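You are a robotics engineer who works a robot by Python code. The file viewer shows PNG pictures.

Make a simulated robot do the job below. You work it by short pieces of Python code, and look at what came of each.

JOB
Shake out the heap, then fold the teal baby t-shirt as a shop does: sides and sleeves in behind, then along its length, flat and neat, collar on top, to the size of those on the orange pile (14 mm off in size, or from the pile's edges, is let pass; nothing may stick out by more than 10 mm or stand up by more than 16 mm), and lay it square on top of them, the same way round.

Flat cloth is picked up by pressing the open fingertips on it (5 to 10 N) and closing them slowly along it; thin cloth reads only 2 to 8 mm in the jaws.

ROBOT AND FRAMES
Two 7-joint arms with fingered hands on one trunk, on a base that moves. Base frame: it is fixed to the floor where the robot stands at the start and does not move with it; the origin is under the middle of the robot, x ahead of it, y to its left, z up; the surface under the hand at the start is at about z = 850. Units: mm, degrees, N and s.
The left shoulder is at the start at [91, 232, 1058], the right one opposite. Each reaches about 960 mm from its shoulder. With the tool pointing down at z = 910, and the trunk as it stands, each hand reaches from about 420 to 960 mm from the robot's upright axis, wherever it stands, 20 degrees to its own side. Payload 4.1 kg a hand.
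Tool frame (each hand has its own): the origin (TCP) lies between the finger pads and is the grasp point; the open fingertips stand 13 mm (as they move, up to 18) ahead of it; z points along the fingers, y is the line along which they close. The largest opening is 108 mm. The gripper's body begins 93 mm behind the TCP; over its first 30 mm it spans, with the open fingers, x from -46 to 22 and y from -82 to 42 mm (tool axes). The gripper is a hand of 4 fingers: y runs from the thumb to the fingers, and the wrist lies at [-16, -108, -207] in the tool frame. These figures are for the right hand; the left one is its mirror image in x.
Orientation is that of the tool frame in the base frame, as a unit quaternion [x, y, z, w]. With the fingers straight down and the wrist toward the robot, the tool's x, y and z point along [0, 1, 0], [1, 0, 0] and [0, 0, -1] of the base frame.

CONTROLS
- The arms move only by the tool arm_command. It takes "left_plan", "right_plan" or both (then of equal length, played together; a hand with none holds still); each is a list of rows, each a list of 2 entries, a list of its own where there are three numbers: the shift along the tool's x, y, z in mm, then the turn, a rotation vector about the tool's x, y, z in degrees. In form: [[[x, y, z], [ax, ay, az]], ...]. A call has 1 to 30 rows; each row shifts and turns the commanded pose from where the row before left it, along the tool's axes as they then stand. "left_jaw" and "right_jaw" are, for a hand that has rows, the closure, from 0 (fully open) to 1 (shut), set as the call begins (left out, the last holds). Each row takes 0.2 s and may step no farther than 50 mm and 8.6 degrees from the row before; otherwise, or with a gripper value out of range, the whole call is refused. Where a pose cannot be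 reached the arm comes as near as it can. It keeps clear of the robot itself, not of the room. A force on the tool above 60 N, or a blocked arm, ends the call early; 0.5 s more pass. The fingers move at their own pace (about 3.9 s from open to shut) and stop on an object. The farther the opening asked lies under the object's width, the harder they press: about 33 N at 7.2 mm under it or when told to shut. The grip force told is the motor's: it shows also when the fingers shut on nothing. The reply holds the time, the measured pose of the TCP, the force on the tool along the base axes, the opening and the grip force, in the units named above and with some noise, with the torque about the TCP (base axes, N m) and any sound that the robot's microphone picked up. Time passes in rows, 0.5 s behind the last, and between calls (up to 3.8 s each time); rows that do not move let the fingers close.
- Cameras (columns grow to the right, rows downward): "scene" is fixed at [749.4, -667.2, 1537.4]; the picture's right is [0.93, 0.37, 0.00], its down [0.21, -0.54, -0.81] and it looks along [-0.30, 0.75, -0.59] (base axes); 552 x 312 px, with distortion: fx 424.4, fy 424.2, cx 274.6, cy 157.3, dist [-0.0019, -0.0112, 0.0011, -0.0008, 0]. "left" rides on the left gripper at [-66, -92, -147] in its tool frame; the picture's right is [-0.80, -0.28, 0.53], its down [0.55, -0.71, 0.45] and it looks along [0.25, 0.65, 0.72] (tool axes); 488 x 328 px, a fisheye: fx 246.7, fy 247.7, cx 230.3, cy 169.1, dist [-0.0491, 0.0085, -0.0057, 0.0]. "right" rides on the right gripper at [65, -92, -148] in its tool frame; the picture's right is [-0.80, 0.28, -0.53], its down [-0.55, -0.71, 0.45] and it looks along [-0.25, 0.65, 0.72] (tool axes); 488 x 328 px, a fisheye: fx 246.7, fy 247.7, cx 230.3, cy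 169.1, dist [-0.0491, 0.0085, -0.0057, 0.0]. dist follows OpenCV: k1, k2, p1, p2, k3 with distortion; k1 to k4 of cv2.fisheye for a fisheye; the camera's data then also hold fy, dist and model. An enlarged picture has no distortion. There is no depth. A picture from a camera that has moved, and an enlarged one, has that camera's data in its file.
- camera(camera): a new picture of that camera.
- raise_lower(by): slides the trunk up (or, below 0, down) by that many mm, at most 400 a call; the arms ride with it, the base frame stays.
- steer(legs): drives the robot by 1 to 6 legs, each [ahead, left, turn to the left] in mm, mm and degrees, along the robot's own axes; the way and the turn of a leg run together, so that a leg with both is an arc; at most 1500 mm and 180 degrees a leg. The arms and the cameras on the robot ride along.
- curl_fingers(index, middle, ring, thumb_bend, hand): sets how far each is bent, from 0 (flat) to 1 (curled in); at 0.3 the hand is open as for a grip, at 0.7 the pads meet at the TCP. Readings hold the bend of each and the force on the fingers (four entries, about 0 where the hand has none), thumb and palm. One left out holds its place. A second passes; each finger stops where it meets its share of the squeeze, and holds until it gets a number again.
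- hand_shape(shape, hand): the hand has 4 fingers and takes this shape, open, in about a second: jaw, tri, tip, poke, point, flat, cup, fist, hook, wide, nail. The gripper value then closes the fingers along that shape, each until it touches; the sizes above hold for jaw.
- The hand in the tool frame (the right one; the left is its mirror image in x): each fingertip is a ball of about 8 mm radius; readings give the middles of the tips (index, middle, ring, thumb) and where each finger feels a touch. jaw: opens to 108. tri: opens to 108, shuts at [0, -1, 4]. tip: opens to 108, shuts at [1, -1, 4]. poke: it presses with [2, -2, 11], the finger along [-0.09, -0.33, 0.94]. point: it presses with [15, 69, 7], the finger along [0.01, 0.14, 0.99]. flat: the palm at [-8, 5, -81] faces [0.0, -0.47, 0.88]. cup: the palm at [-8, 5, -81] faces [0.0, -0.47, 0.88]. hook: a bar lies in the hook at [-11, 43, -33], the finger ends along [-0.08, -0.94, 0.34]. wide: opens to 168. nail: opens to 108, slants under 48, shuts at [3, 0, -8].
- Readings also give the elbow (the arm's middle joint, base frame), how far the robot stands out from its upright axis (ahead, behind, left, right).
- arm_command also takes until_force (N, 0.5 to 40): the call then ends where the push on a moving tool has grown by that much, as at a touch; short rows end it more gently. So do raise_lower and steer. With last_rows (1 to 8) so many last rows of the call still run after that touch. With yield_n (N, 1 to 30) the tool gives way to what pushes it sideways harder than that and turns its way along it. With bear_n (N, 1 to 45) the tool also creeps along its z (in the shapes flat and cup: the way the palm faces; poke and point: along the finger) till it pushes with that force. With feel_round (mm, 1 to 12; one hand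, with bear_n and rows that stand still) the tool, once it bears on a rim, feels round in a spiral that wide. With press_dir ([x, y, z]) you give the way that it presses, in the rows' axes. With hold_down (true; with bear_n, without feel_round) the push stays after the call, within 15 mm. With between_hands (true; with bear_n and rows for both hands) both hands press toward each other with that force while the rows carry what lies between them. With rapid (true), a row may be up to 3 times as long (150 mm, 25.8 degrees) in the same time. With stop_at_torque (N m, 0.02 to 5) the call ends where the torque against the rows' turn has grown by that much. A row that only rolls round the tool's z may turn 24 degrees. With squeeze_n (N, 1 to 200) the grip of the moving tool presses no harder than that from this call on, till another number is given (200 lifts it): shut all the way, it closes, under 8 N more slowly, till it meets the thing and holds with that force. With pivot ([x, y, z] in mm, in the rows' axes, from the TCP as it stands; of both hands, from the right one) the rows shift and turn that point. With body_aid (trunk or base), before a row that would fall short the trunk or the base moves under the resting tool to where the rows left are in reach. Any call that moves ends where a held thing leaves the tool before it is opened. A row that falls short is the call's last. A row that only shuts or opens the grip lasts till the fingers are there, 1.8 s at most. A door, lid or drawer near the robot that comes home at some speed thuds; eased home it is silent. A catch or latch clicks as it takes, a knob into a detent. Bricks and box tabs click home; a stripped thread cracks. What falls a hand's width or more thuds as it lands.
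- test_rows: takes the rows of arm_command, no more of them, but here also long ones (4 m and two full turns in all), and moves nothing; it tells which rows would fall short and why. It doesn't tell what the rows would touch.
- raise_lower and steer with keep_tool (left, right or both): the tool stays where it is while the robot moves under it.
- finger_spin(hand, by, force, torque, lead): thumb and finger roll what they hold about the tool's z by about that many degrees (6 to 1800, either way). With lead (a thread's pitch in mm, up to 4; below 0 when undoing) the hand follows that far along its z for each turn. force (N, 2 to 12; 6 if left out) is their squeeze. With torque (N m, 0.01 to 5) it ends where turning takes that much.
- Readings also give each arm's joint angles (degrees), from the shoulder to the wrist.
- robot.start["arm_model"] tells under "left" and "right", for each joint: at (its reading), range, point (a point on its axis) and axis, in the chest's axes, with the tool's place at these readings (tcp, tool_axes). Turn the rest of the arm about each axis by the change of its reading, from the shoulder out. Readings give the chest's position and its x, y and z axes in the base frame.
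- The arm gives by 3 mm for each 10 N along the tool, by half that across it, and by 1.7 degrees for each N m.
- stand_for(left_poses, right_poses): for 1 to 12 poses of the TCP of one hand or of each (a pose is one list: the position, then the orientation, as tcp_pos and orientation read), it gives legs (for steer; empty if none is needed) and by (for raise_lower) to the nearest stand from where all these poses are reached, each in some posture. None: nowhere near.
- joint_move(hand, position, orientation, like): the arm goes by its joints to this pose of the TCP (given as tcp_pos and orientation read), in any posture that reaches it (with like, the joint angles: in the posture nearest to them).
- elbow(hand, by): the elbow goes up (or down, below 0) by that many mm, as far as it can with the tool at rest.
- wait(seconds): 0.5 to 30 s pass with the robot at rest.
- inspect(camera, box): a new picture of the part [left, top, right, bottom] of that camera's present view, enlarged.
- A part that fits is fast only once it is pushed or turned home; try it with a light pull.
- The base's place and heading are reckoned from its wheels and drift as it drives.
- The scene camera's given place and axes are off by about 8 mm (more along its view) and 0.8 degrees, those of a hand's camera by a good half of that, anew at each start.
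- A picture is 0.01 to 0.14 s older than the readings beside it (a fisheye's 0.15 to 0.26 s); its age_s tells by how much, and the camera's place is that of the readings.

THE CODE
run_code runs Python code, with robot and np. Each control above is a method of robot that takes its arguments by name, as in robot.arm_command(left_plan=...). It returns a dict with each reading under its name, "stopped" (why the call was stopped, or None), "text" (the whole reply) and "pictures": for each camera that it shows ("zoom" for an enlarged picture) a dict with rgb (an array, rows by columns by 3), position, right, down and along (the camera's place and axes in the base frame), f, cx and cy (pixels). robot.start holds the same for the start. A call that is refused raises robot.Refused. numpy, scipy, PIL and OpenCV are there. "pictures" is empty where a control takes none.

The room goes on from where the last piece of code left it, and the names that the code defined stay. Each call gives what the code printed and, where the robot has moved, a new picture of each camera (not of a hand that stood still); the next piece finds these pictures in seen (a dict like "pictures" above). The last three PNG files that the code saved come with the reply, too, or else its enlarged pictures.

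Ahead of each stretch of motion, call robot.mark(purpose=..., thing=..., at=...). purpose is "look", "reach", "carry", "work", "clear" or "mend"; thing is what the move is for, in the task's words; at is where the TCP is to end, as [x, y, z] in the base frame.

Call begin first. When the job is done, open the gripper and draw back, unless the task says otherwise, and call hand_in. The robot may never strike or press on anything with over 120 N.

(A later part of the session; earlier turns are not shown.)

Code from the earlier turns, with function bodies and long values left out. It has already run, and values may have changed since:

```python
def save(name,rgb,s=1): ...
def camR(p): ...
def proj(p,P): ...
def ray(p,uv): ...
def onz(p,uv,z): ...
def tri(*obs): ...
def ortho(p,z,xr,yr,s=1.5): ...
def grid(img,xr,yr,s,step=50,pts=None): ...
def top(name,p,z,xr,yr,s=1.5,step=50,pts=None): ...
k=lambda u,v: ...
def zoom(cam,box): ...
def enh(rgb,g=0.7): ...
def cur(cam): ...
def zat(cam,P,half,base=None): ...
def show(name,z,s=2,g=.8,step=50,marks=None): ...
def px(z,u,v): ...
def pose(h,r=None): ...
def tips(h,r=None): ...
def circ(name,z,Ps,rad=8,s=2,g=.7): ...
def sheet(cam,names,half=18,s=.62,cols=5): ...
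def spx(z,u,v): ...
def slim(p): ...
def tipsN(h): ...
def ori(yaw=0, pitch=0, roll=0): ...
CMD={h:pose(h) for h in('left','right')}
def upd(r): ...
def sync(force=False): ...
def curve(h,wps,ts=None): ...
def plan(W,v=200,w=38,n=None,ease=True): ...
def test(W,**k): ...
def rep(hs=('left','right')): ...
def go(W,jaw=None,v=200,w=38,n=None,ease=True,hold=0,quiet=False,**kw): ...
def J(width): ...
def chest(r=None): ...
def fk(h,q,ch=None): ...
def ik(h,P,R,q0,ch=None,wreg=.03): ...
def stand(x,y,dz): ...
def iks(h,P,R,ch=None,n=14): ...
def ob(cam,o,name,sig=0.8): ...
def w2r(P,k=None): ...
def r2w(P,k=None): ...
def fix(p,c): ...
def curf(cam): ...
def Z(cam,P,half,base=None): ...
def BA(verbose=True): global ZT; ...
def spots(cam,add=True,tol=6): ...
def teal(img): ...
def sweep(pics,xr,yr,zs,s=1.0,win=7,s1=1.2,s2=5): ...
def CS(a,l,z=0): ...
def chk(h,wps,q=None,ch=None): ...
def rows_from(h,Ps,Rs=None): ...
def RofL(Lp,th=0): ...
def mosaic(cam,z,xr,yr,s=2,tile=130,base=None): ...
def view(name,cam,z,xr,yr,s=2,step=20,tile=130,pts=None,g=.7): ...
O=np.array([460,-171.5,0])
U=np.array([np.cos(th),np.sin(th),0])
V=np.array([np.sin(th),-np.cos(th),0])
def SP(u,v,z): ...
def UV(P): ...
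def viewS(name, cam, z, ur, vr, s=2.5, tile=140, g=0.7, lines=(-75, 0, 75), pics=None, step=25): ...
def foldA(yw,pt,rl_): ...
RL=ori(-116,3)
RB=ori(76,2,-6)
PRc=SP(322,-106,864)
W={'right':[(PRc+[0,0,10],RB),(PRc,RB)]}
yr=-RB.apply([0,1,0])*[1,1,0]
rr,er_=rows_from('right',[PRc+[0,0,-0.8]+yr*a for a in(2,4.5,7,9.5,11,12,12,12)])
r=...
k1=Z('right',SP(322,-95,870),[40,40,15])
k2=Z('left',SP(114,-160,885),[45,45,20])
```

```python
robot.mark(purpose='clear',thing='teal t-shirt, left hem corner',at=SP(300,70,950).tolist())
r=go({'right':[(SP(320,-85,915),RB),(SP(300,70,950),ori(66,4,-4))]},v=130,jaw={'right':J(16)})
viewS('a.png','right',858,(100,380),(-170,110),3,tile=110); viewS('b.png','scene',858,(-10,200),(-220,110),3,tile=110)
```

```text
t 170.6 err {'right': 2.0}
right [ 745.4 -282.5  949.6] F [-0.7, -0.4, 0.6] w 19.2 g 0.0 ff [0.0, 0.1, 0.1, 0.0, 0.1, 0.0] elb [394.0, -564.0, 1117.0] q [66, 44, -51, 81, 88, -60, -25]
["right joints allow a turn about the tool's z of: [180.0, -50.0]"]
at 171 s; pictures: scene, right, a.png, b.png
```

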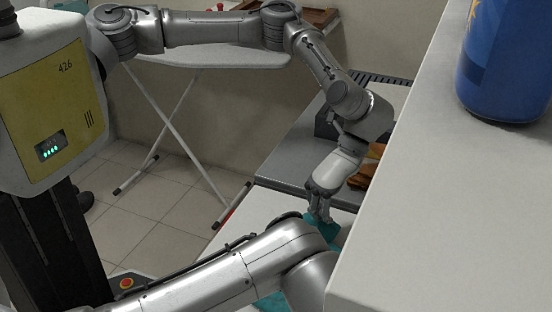

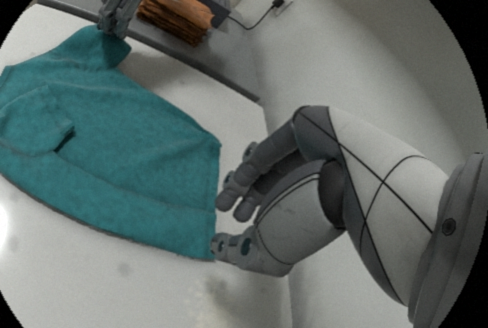

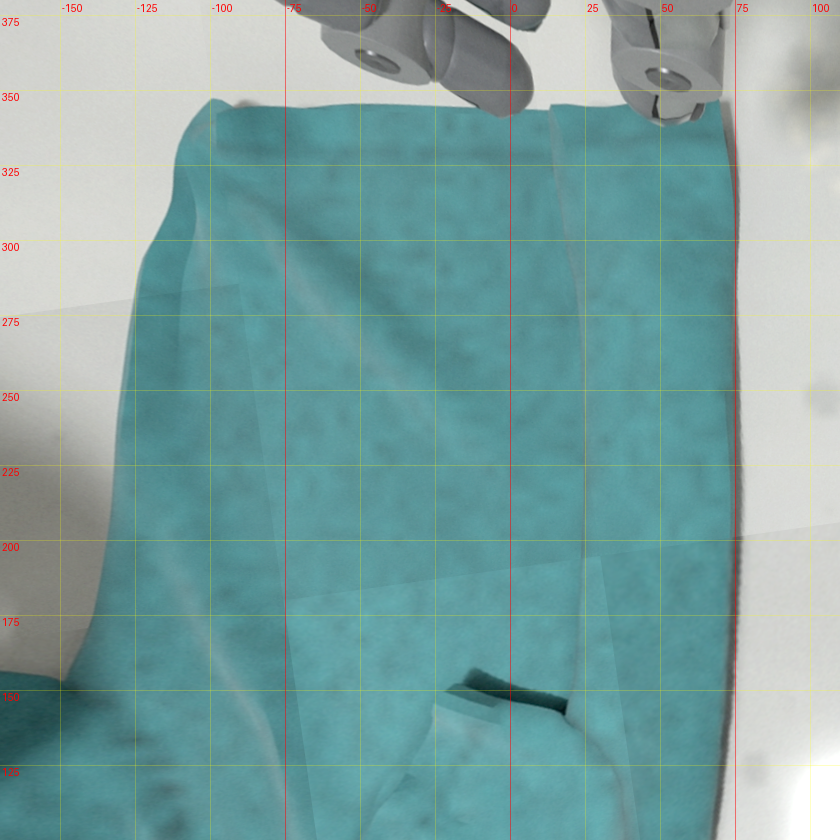

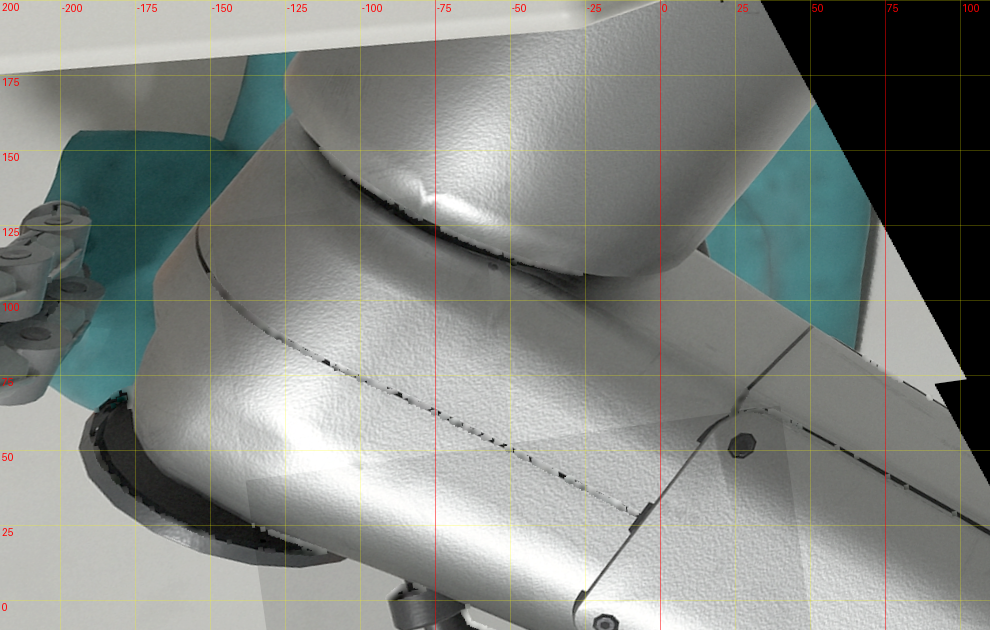

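```python
def setframe(O_,deg):
    global O,U,V,TH
    O=np.array([O_[0],O_[1],0.]); TH=deg; t=np.radians(deg); U=np.array([np.cos(t),np.sin(t),0]); V=np.array([np.sin(t),-np.cos(t),0])
setframe(SP(2,-14.5,0),-10.1); print(O,UV(pose('left')[0]))
robot.mark(purpose='work',thing='teal t-shirt: fold the left side and sleeve in',at=SP(113,20,884).tolist())
W={'left':[(SP(113,-122,940),ori(-108,1)),(SP(113,-72,956),ori(-99,-2)),(SP(113,-18,934),ori(-90,-6)),(SP(113,18,886),ori(-84,-8))]}
test(W,v=90,w=20); r=go(W,v=90,w=20,hold=1)
viewS('a.png','right',860,(20,380),(-150,110),2.8,tile=110); viewS('b.png','scene',860,(-10,200),(-150,110),3,tile=110); viewS('c.png','left',860,(-10,200),(-150,110),3,tile=110)
```

```text
[ 463.9985461  -157.41945921    0.        ] (105.9, -154.4, 904.7)
14 rows: every row is in reach
left fingertips at the last pose, as now bent (base frame): [[562.0, -197.0, 882.0], [581.0, -194.0, 882.0], [599.0, -192.0, 885.0], [570.0, -186.0, 884.0]]
t 174.9 err {'left': 0.8}
left [ 572.2 -194.4  886.5] F [0.5, 0.7, -0.4] w 0.0 g 33.4 ff [0.0, 0.0, 0.1, 0.0, 0.0, 0.0] elb [432.0, 168.0, 1245.0] q [93, 36, -98, 101, 98, -37, -6]
["left joints allow a turn about the tool's z of: [100.0, -10.0]"]
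at 175 s; pictures: scene, left, a.png, b.png, c.png
```

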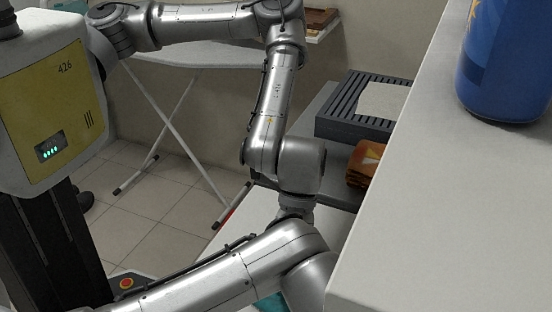

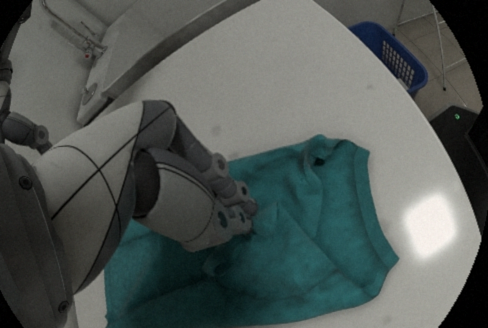

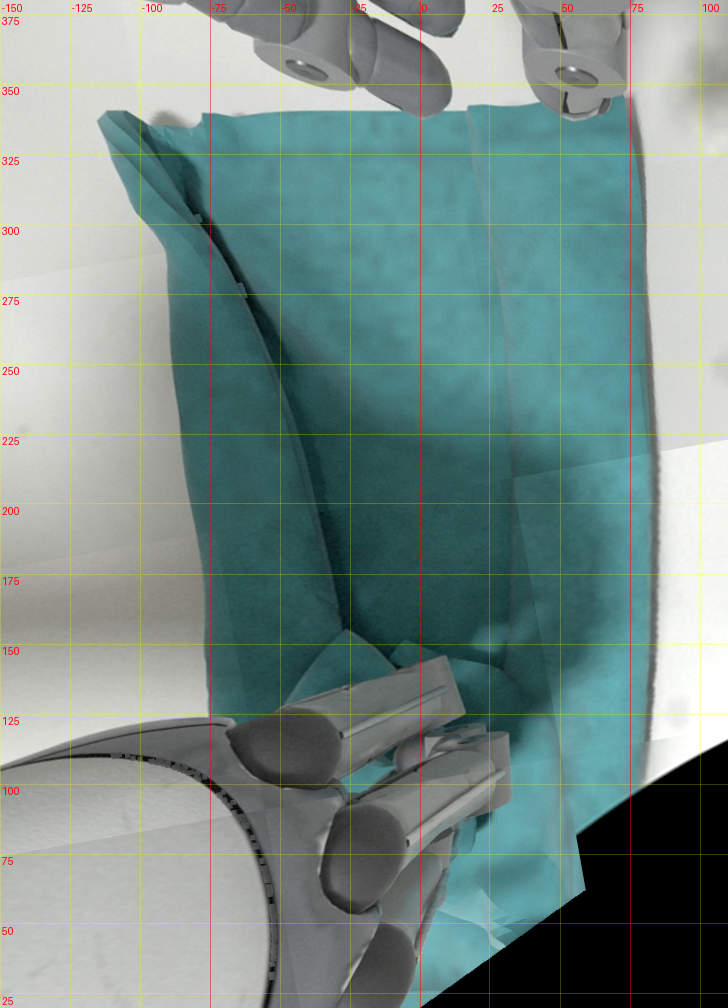

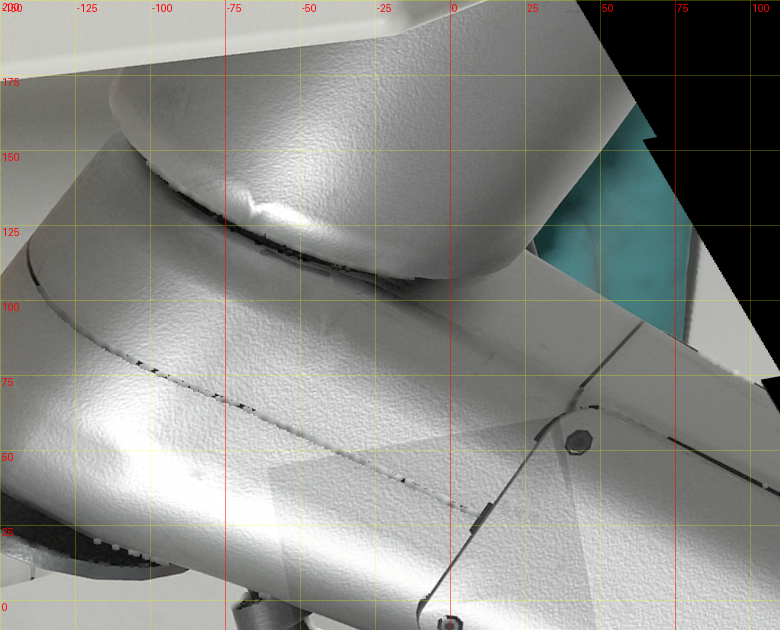

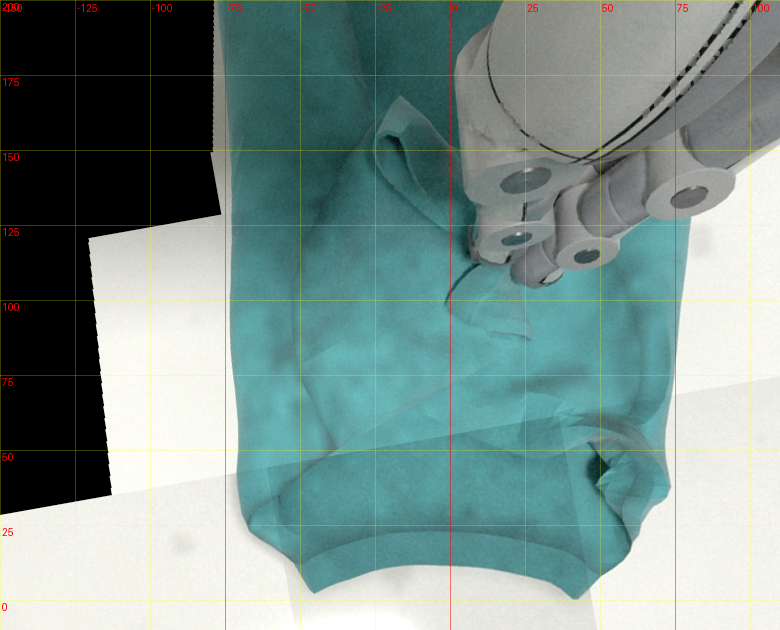

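```python
k1=Z('right',SP(305,-85,870),[45,35,15]); show('a.png',k1,2,.55)
k2=Z('left',SP(305,-85,870),[45,35,18]); show('b.png',k2,2,.5)
```

```text
at 175 s; pictures: a.png, b.png
```

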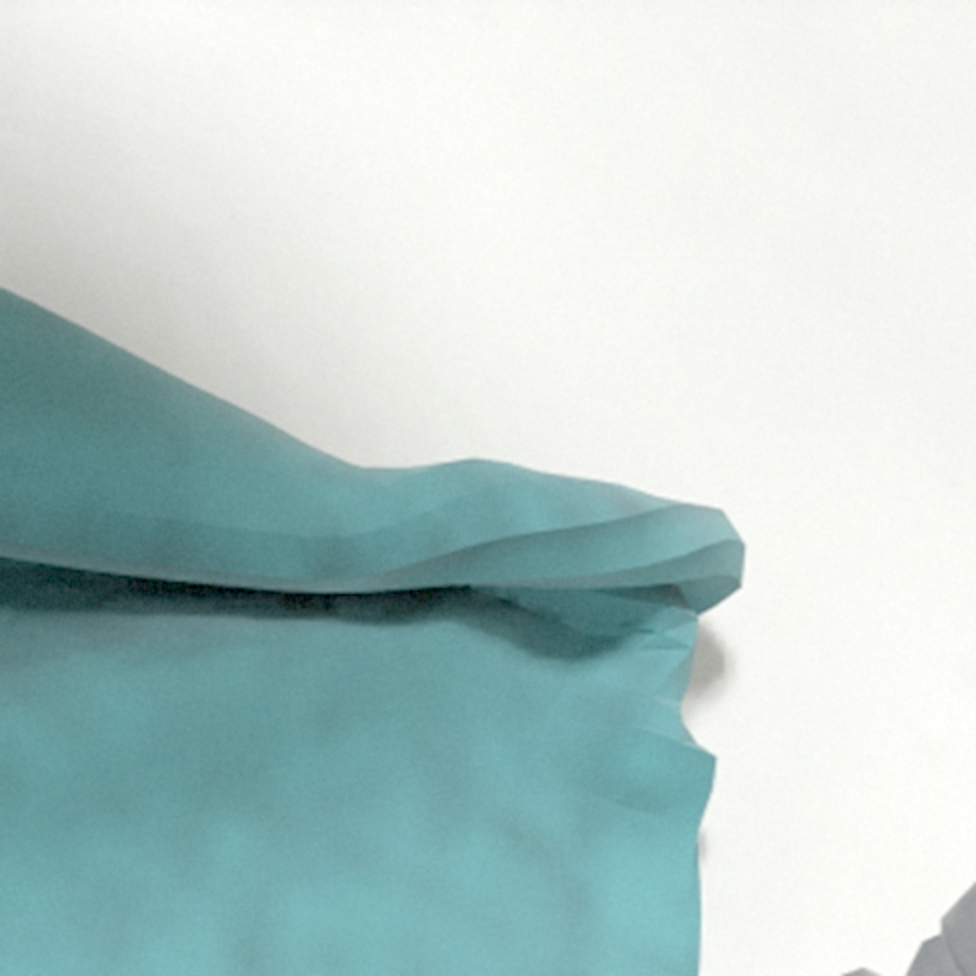

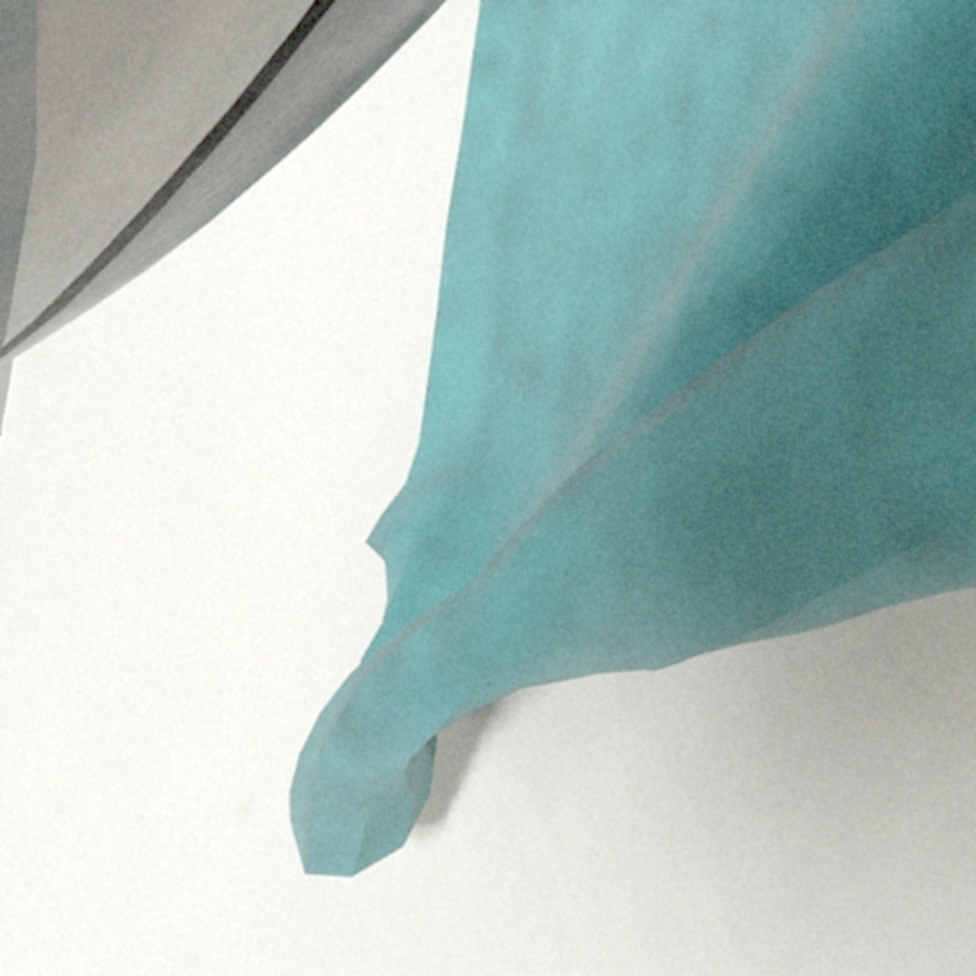

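```python
def curve3(z1_,pts1,z2_,pts2):
    pts2=np.array(pts2,float); d=np.concatenate([np.linspace(pts2[i],pts2[i+1],25) for i in range(len(pts2)-1)]); out=[]
    for p in pts1:
        b=min(((tri(px(z1_,*p),px(z2_,*q))) for q in d),key=lambda t:t[1][0]); out.append((UV(b[0]),b[1][0]))
    return out
for o in curve3(k1,[(0,548),(150,575),(330,590),(430,572),(520,547),(620,520),(690,505)],k2,[(976,195),(760,330),(560,490),(480,580),(365,665),(325,730),(305,800),(305,872)]): print(o)
for n,o in dict(tip=(px(k1,725,512),px(k2,305,872)),bump=(px(k1,715,757),px(k2,367,542)),kink=(px(k1,360,467),px(k2,650,668))).items():
    P,e=tri(*o); print(n,e,UV(P))
```

```text
((257.0, -53.2, 863.8), 0.2)
((271.4, -58.8, 864.0), 0.1)
((289.3, -67.3, 865.4), 0.2)
((298.2, -73.5, 868.0), 0.1)
((306.4, -80.0, 871.4), 0.1)
((315.0, -85.9, 876.2), 0.0)
((324.4, -96.0, 874.4), 0.0)
tip [0.4, 0.4] (333.5, -106.9, 867.4)
bump [0.6, 0.6] (338.7, -75.7, 862.7)
kink [2.2, 2.2] (291.3, -91.7, 857.0)
at 175 s; pictures: none, as the robot has not moved
```

```python
RB=ori(88,12,-12); PRc=SP(310,-85,873)
robot.mark(purpose='reach',thing='teal t-shirt, left hem corner',at=PRc.tolist())
W={'right':[(SP(308,-40,925),ori(80,9,-9)),(PRc+[0,0,20]+5*V,RB),(PRc,RB)]}; test(W,v=110)
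r=go(W,v=110,hold=1,jaw={'right':J(28)})
print([UV(t) for t in tips('right')])
k1=Z('right',SP(310,-85,868),[35,35,12]); show('a.png',k1,1.6,.55)
k2=Z('left',SP(310,-85,870),[40,35,18]); show('b.png',k2,1.6,.5)
```

```text
10 rows: every row is in reach
right fingertips at the last pose, as now bent (base frame): [[774.0, -112.0, 870.0], [792.0, -112.0, 874.0], [808.0, -113.0, 882.0], [783.0, -144.0, 867.0]]
t 178.4 err {'right': 2.1}
right [ 782.1 -127.9  872.6] F [0.0, -1.3, 0.1] w 29.4 g 0.1 ff [0.1, 0.1, 0.0, 0.0, 0.0, 0.0] elb [430.0, -401.0, 1086.0] q [71, 18, -47, 47, 97, -59, -68]
["right joints allow a turn about the tool's z of: [30.0, 0.0]"]
[(295.6, -104.5, 871.7), (313.6, -108.8, 875.1), (329.3, -109.6, 883.0), (313.5, -64.5, 865.2)]
at 178 s; pictures: scene, right, a.png, b.png
```

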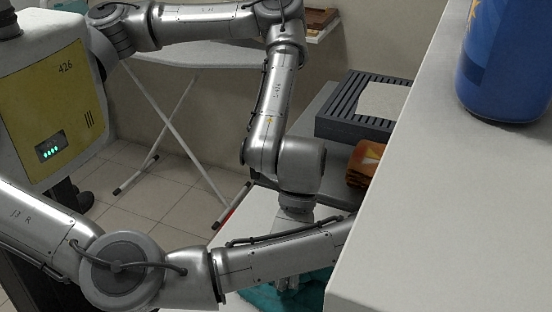

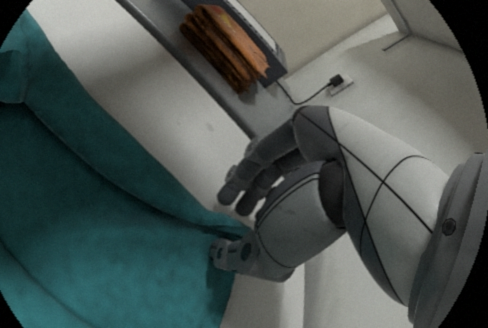

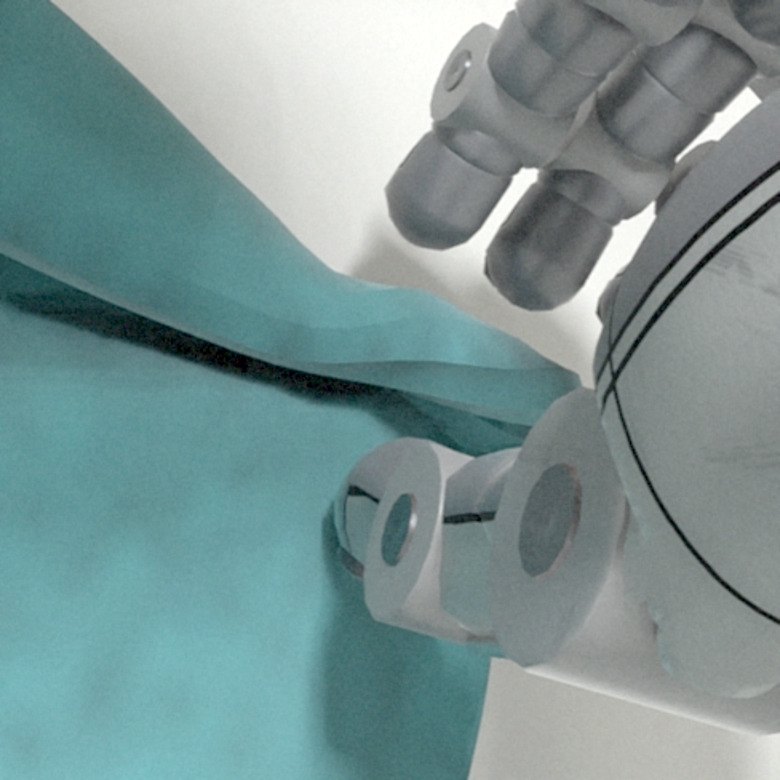

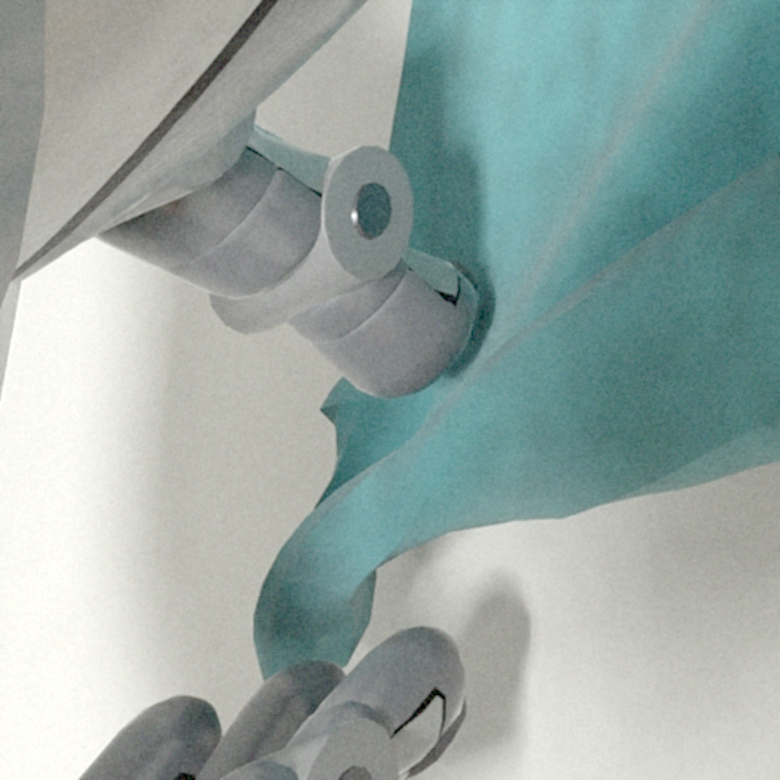

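```python
RB=ori(88,8,-11)
r=go({'right':[(SP(311,-84,869.5),RB)]},n=2,hold=6,jaw={'right':1.0})
print([UV(t) for t in tips('right')])
k1=Z('right',SP(310,-85,868),[35,35,12]); show('a.png',k1,1.6,.55)
k2=Z('left',SP(310,-85,870),[40,35,18]); show('b.png',k2,1.6,.5)
```

```text
t 180.5 err {'right': 1.5}
right [ 783.5 -128.7  869.7] F [-0.7, -0.5, 0.7] w 0.0 g 33.5 ff [0.0, 0.1, 0.1, 0.0, 0.1, 0.1] elb [433.0, -386.0, 1095.0] q [73, 17, -48, 43, 96, -61, -67]
["right joints allow a turn about the tool's z of: [30.0, 0.0]"]
[(301.4, -86.5, 863.6), (319.0, -89.4, 866.1), (335.1, -88.7, 873.8), (310.9, -75.6, 864.8)]
at 180 s; pictures: scene, right, a.png, b.png
```

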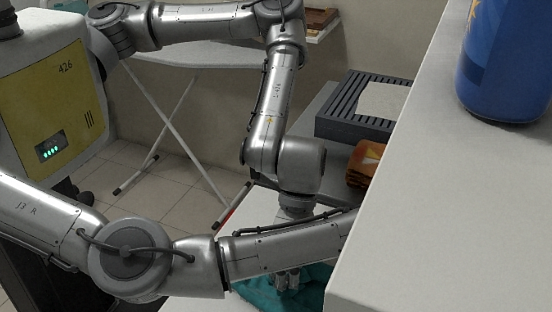

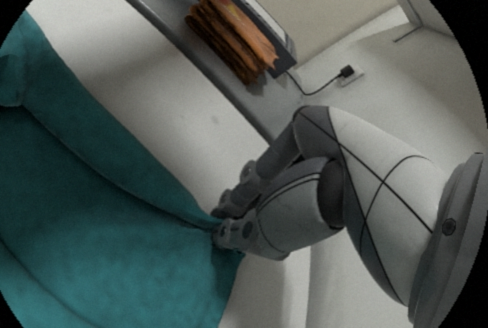

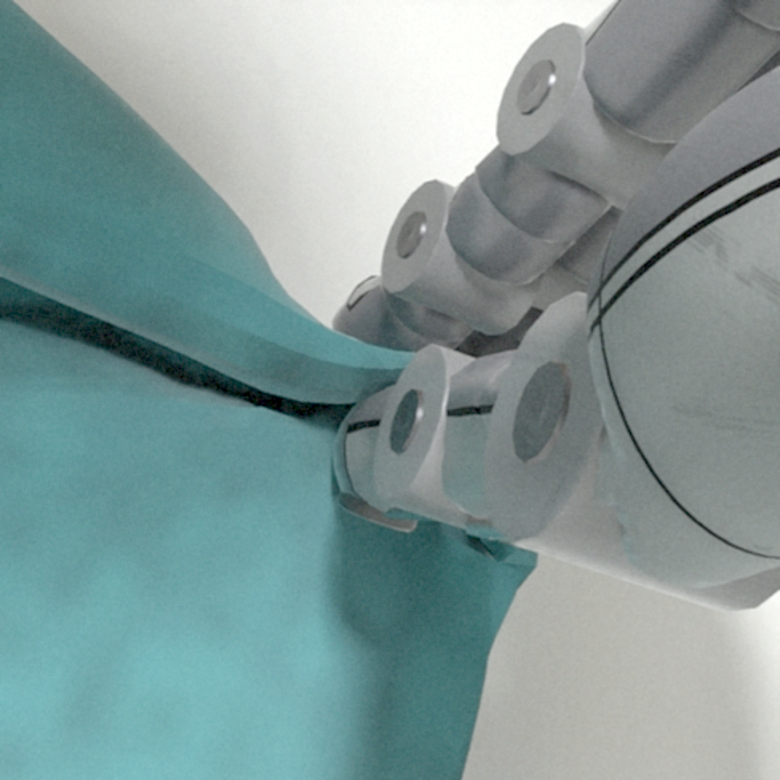

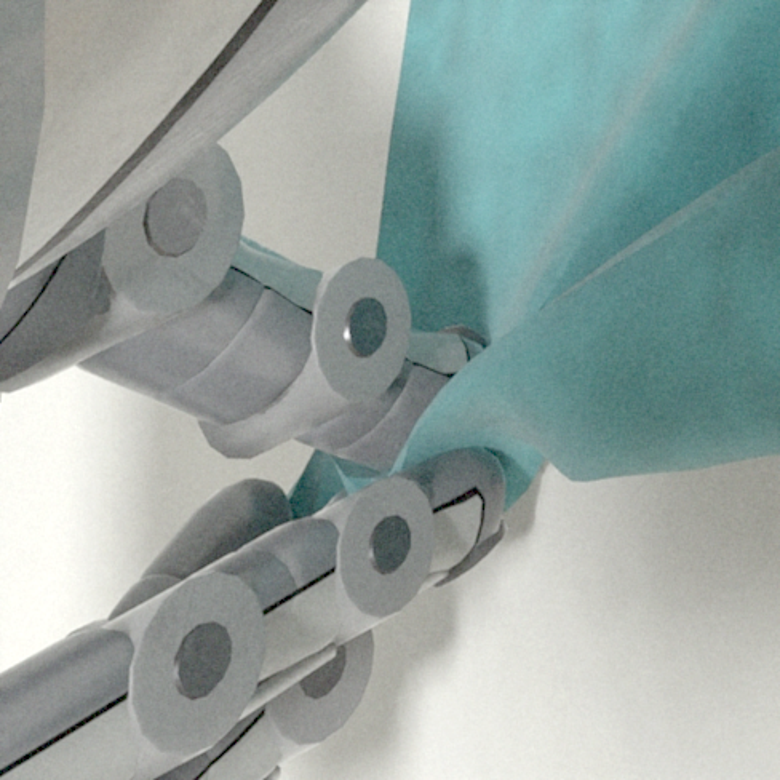

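```python
robot.mark(purpose='work',thing='teal t-shirt: fold the left hem corner in',at=SP(317,-38,877).tolist())
W={'right':[(SP(314,-88,886),ori(85,8,-10)),(SP(317,-76,897),ori(82,9,-9)),(SP(318,-56,892),ori(80,10,-7)),(SP(317,-39,878),ori(78,11,-5))]}; test(W,v=50)
r=go(W,v=50,hold=1)
viewS('a.png','right',860,(130,370),(-130,110),3.2,tile=100)
viewS('b.png','left',860,(130,370),(-130,60),3.2,tile=100)
k2=Z('left',SP(315,-55,868),[40,35,18]); show('c.png',k2,1.6,.5)
```

```text
9 rows: every row is in reach
right fingertips at the last pose, as now bent (base frame): [[773.0, -169.0, 873.0], [792.0, -172.0, 873.0], [807.0, -180.0, 879.0], [779.0, -182.0, 872.0]]
t 183.0 err {'right': 2.5}
right [ 780.5 -174.8  878.5] F [-1.4, -1.4, 1.3] w 0.0 g 33.2 ff [0.1, 0.0, 0.1, 0.0, 0.0, 0.0] elb [426.0, -444.0, 1085.0] q [69, 24, -49, 54, 96, -58, -54]
["right joints allow a turn about the tool's z of: [50.0, -10.0]"]
at 183 s; pictures: scene, right, a.png, b.png, c.png
```

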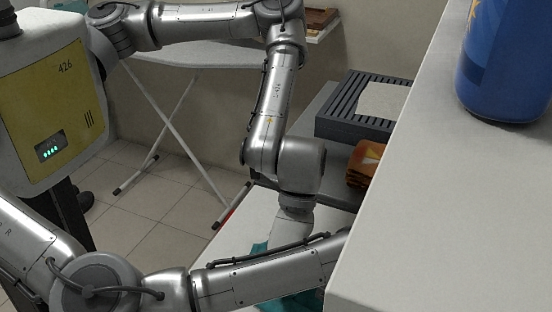

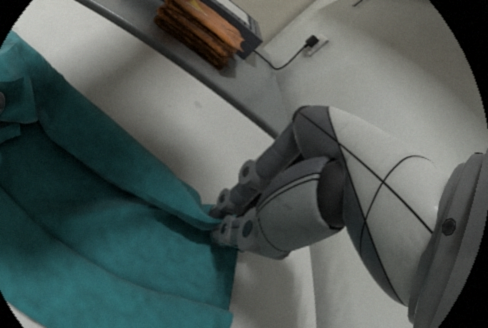

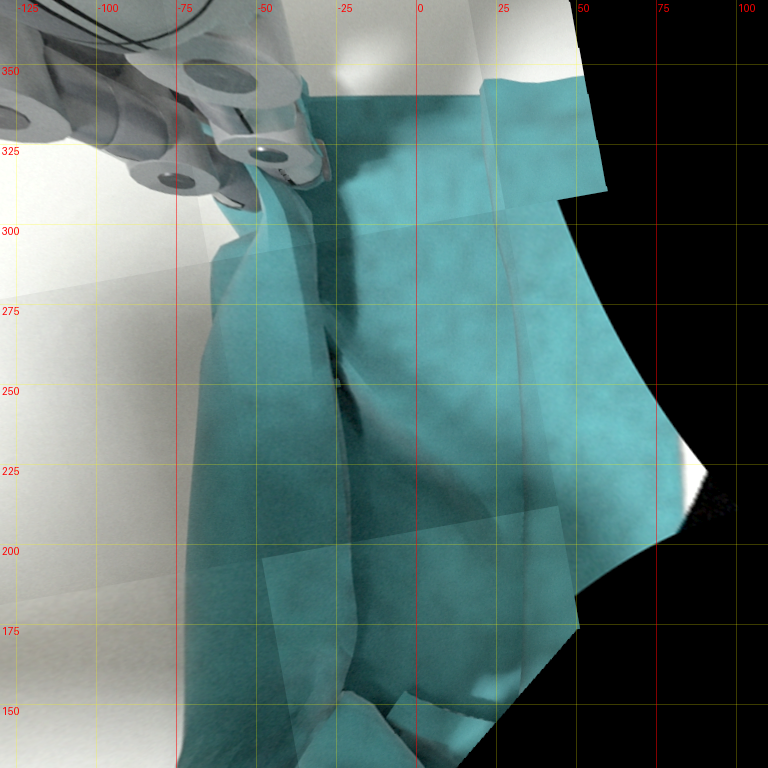

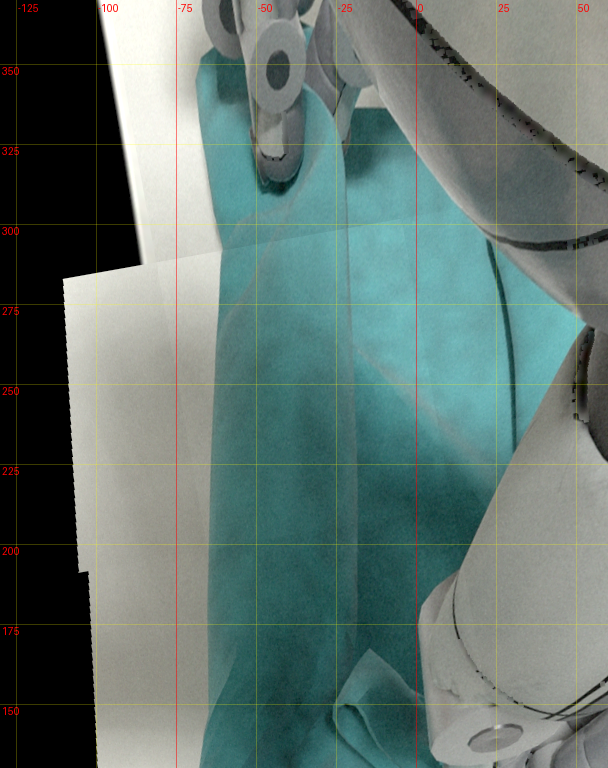

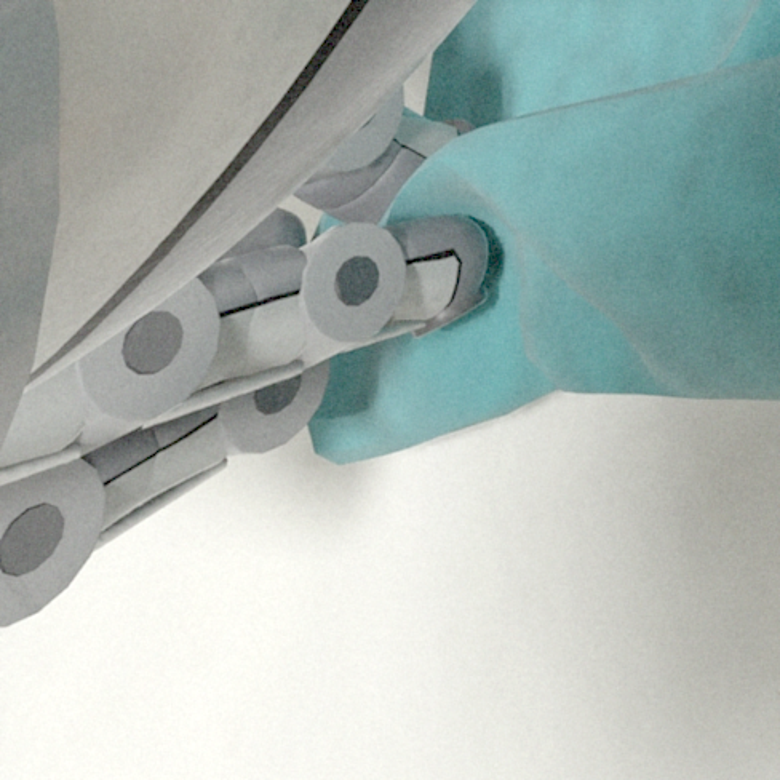

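```python
Rl0=CMD['left'][1]
r=go({'right':[(SP(317,-46,884),ori(78,8,-5)),(SP(317,-52,880),ori(78,4,-5))],'left':[(SP(113,18,884),Rl0),(SP(113,19,881),Rl0)]},n=3,quiet=True)
robot.mark(purpose='clear',thing='teal t-shirt, left side',at=SP(280,20,940).tolist())
r=go({'right':[(SP(317,-49,880),ori(78,0,-4))],'left':[(SP(113,28,881),Rl0)]},n=4,hold=1,jaw={'left':J(24),'right':J(24)},quiet=True)
r=go({'right':[(SP(317,-34,876),ori(78,-5,-3)),(SP(317,-20,877),ori(78,-6,-3)),(SP(310,-5,905),ori(75,-3,-3)),(SP(270,50,960),ori(62,4,0))],
      'left':[(SP(112,38,880),Rl0),(SP(112,46,882),Rl0),(SP(108,48,910),ori(-80,-3)),(SP(90,-10,965),ori(-70,4))]},v=75,hold=1)
viewS('a.png','right',860,(-10,370),(-110,110),2.7,tile=110)
viewS('b.png','left',862,(-10,250),(-110,110),3.6,tile=100)
```

```text
["left joints allow a turn about the tool's z of: [50.0, 0.0]", "right joints allow a turn about the tool's z of: [40.0, -10.0]"]
["left joints allow a turn about the tool's z of: [50.0, 0.0]", "right joints allow a turn about the tool's z of: [40.0, 0.0]"]
t 189.8 err {'right': 1.6, 'left': 0.2}
right [ 719.6 -254.5  959.4] F [1.2, -0.3, 0.5] w 25.2 g 0.2 ff [0.1, 0.1, 0.0, 0.1, 0.0, 0.0] elb [392.0, -568.0, 1118.0] q [66, 44, -52, 87, 85, -60, -12]
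left [ 554.5 -163.5  965. ] F [0.8, 0.1, 0.0] w 24.9 g 0.0 ff [0.1, 0.1, 0.0, 0.0, 0.0, 0.0] elb [393.0, 256.0, 1278.0] q [95, 51, -98, 118, 73, -28, 27]
["left joints allow a turn about the tool's z of: [0.0, -140.0]", "right joints allow a turn about the tool's z of: [180.0, -60.0]"]
at 190 s; pictures: scene, right, left, a.png, b.png
```

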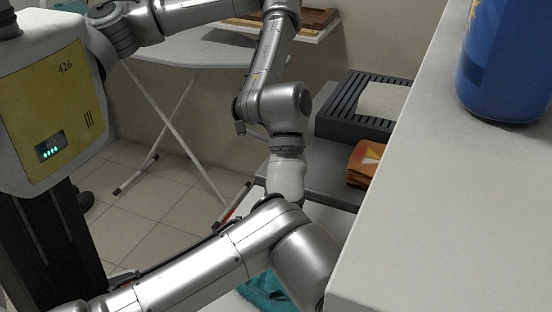

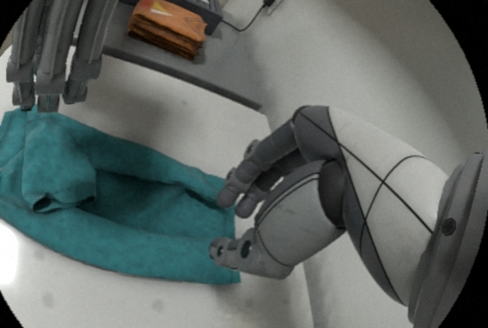

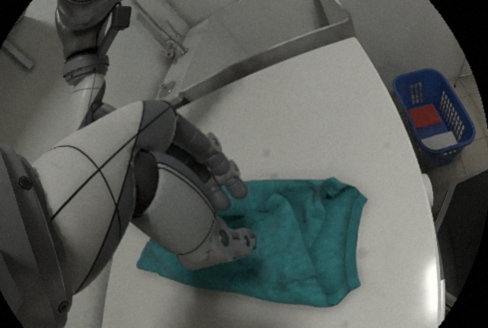

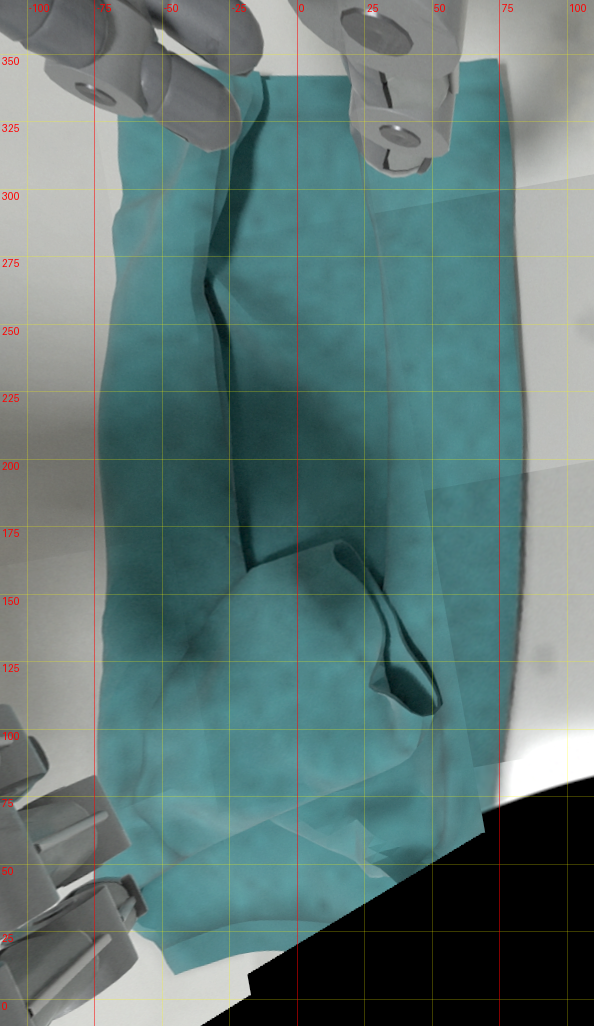

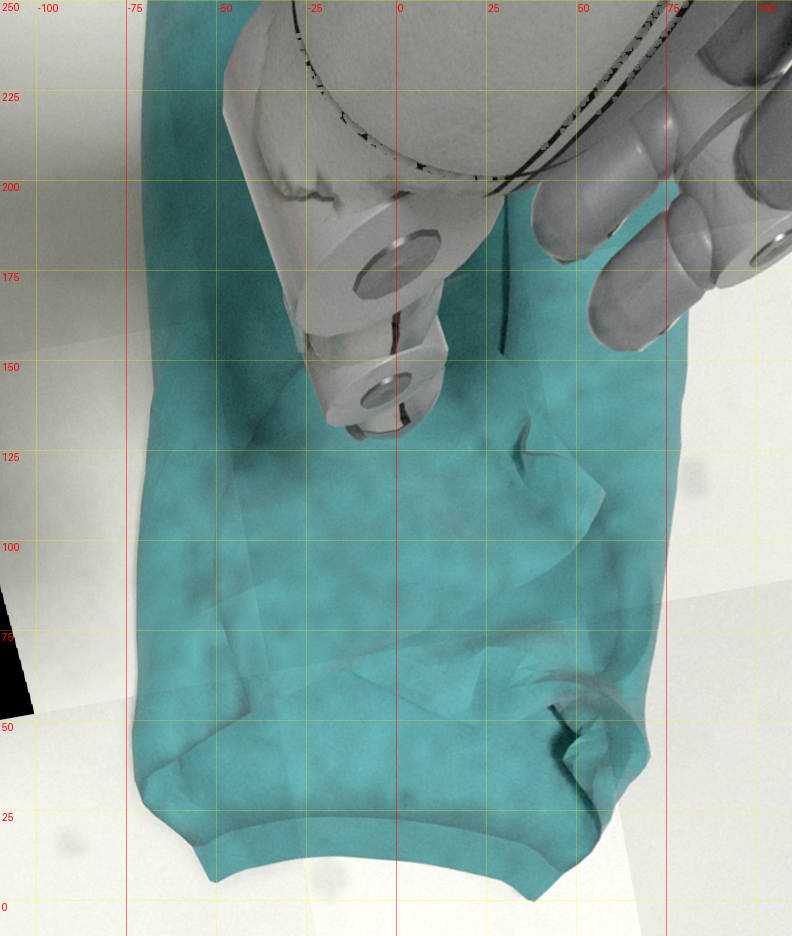

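```python
k2=Z('left',SP(45,50,865),[35,32,10]); show('a.png',k2,1.8,.55)
k3=Z('scene',SP(45,50,865),[40,40,10]); show('b.png',k3,1.6,.6)
k1=Z('right',SP(110,20,868),[55,50,10]); show('c.png',k1,1.8,.55)
```

```text
at 190 s; pictures: a.png, b.png, c.png
```

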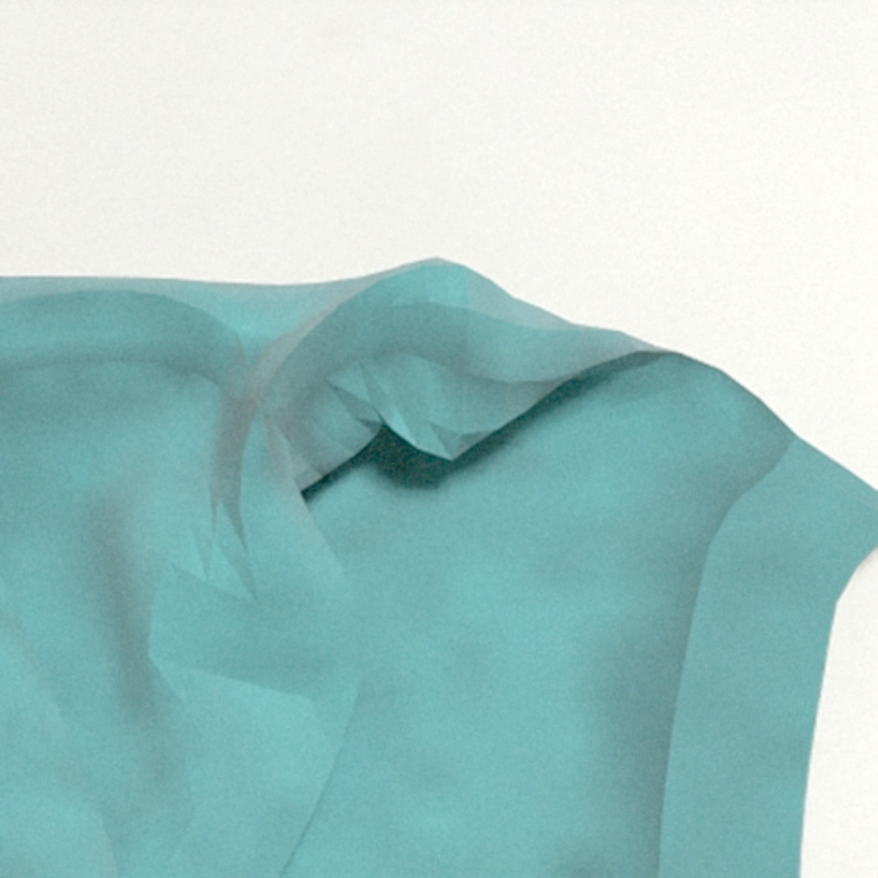

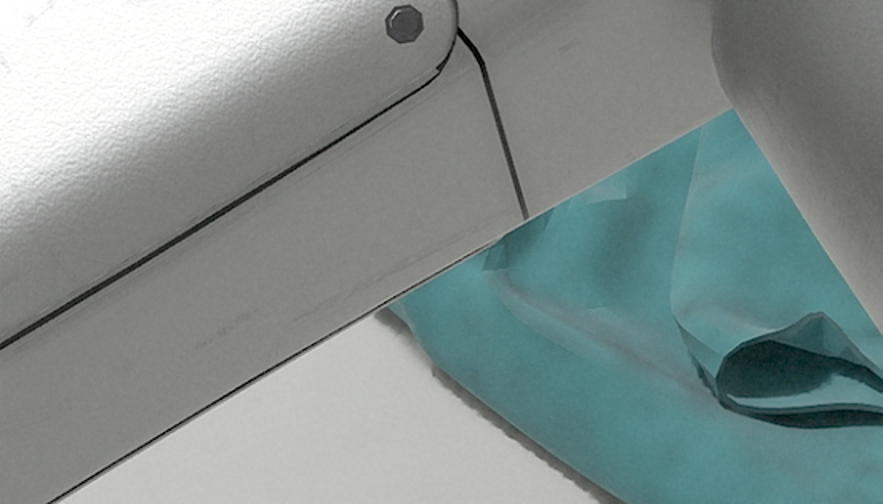

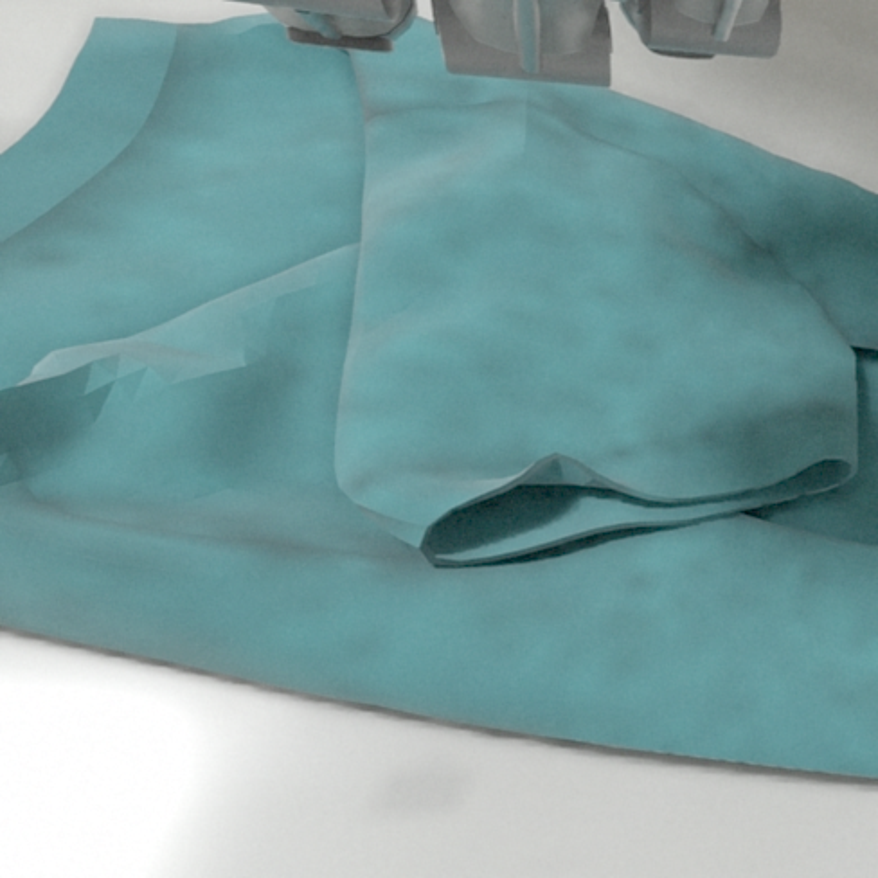

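```python
def OR(p=9,y=12,r=8): return ori(TH+y,p,r)
def OL(p=9,y=12,r=8): return ori(TH-y,p,-r)
WA={'right':[(SP(170,110,965),ori(35,5,3)),(SP(70,70,930),OR(9,16)),(SP(46,54,890),OR())],
    'left':[(SP(70,-55,960),ori(-52,6,-3)),(SP(35,-64,925),OL(9,20)),(SP(26,-58,890),OL())]}
arc=[(58,912,8),(104,976,5),(190,1006,0),(268,982,-4),(316,930,-7),(333,892,-8)]
WX={'right':[(SP(u,52+ (u-40)/295*8,z),OR(p)) for u,z,p in arc],'left':[(SP(u,-58+(u-40)/295*8,z),OL(p)) for u,z,p in arc]}
test(WA,v=140,w=30)
G={'right':[(SP(26,52,866),OR())],'left':[(SP(26,-58,866),OL())]}
test({h:WA[h]+G[h]+WX[h] for h in WA},v=200,w=35)
for h in WA: chk(h,WA[h]+G[h]+WX[h])
```

```text
13 rows: every row is in reach
left fingertips at the last pose, as now bent (base frame): [[515.0, -121.0, 891.0], [522.0, -103.0, 888.0], [528.0, -86.0, 888.0], [481.0, -97.0, 884.0]]
right fingertips at the last pose, as now bent (base frame): [[517.0, -211.0, 889.0], [519.0, -229.0, 887.0], [519.0, -246.0, 888.0], [478.0, -221.0, 882.0]]
22 rows: every row is in reach
left fingertips at the last pose, as now bent (base frame): [[814.0, -182.0, 886.0], [822.0, -165.0, 884.0], [829.0, -148.0, 884.0], [781.0, -157.0, 892.0]]
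right fingertips at the last pose, as now bent (base frame): [[798.0, -265.0, 887.0], [800.0, -283.0, 884.0], [801.0, -300.0, 885.0], [759.0, -276.0, 892.0]]
   right [ 612 -296  965] [ 49  54 -44 120  56 -68  35] e 0.0 mg 24 elb [ 318. -645. 1063.]
   right [ 521 -239  930] [ 40  41 -52 137  18 -94  76] e 0.1 mg 7 elb [ 304. -590.  967.]
   right [ 500 -219  890] [ 38  37 -60 135   8 -96  82] e 0.1 mg 9 elb [ 295. -570.  941.]
   right [ 480 -213  866] [ 33  35 -62 135   3 -96  81] e 0.1 mg 9 elb [ 274. -564.  918.]
   right [ 512 -219  912] [ 43  39 -60 136  15 -97  84] e 0.1 mg 8 elb [ 319. -576.  972.]
   right [ 557 -229  976] [ 58  47 -59 132  34 -92  88] e 0.0 mg 12 elb [ 363. -596. 1072.]
   right [ 641 -246 1006] [ 67  49 -59 116  49 -82  79] e 0.0 mg 28 elb [ 383. -592. 1132.]
   right [ 718 -262  982] [ 71  45 -61  97  56 -73  67] e 0.0 mg 42 elb [ 400. -564. 1139.]
   right [ 765 -271  930] [ 71  40 -64  81  59 -67  58] e 0.0 mg 48 elb [ 413. -531. 1124.]
   right [ 781 -275  892] [ 70  36 -66  73  60 -63  54] e 0.0 mg 52 elb [ 417. -512. 1110.]
   left [ 543 -116  960] [ 82  59 -89 126  51 -38  53] e 0.0 mg 18 elb [ 365.  317. 1220.]
   left [ 510 -101  925] [ 66  58 -84 135  25 -56  84] e 0.1 mg 9 elb [ 345.  338. 1141.]
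   left [ 500 -105  890] [ 62  53 -86 135  16 -65  92] e 0.0 mg 9 elb [ 348.  323. 1102.]
   left [ 500 -105  866] [ 59  52 -87 132  13 -64  93] e 0.0 mg 12 elb [ 344.  321. 1085.]
   left [ 531 -111  912] [ 67  53 -85 131  24 -63  90] e 0.0 mg 13 elb [ 363.  314. 1128.]
   left [ 576 -120  976] [ 77  53 -80 125  42 -61  83] e 0.0 mg 19 elb [ 382.  296. 1186.]
   left [ 661 -138 1006] [ 84  46 -78 106  62 -58  67] e 0.0 mg 38 elb [ 410.  245. 1213.]
   left [ 737 -153  982] [ 85  35 -77  82  72 -56  50] e 0.0 mg 58 elb [ 435.  177. 1198.]
   left [ 784 -163  930] [ 84  24 -76  60  79 -55  35] e 0.0 mg 47 elb [ 445.  109. 1166.]
   left [ 801 -167  892] [ 82  17 -75  46  81 -53  26] e 0.0 mg 40 elb [ 443.   66. 1144.]
at 190 s; pictures: scene
```

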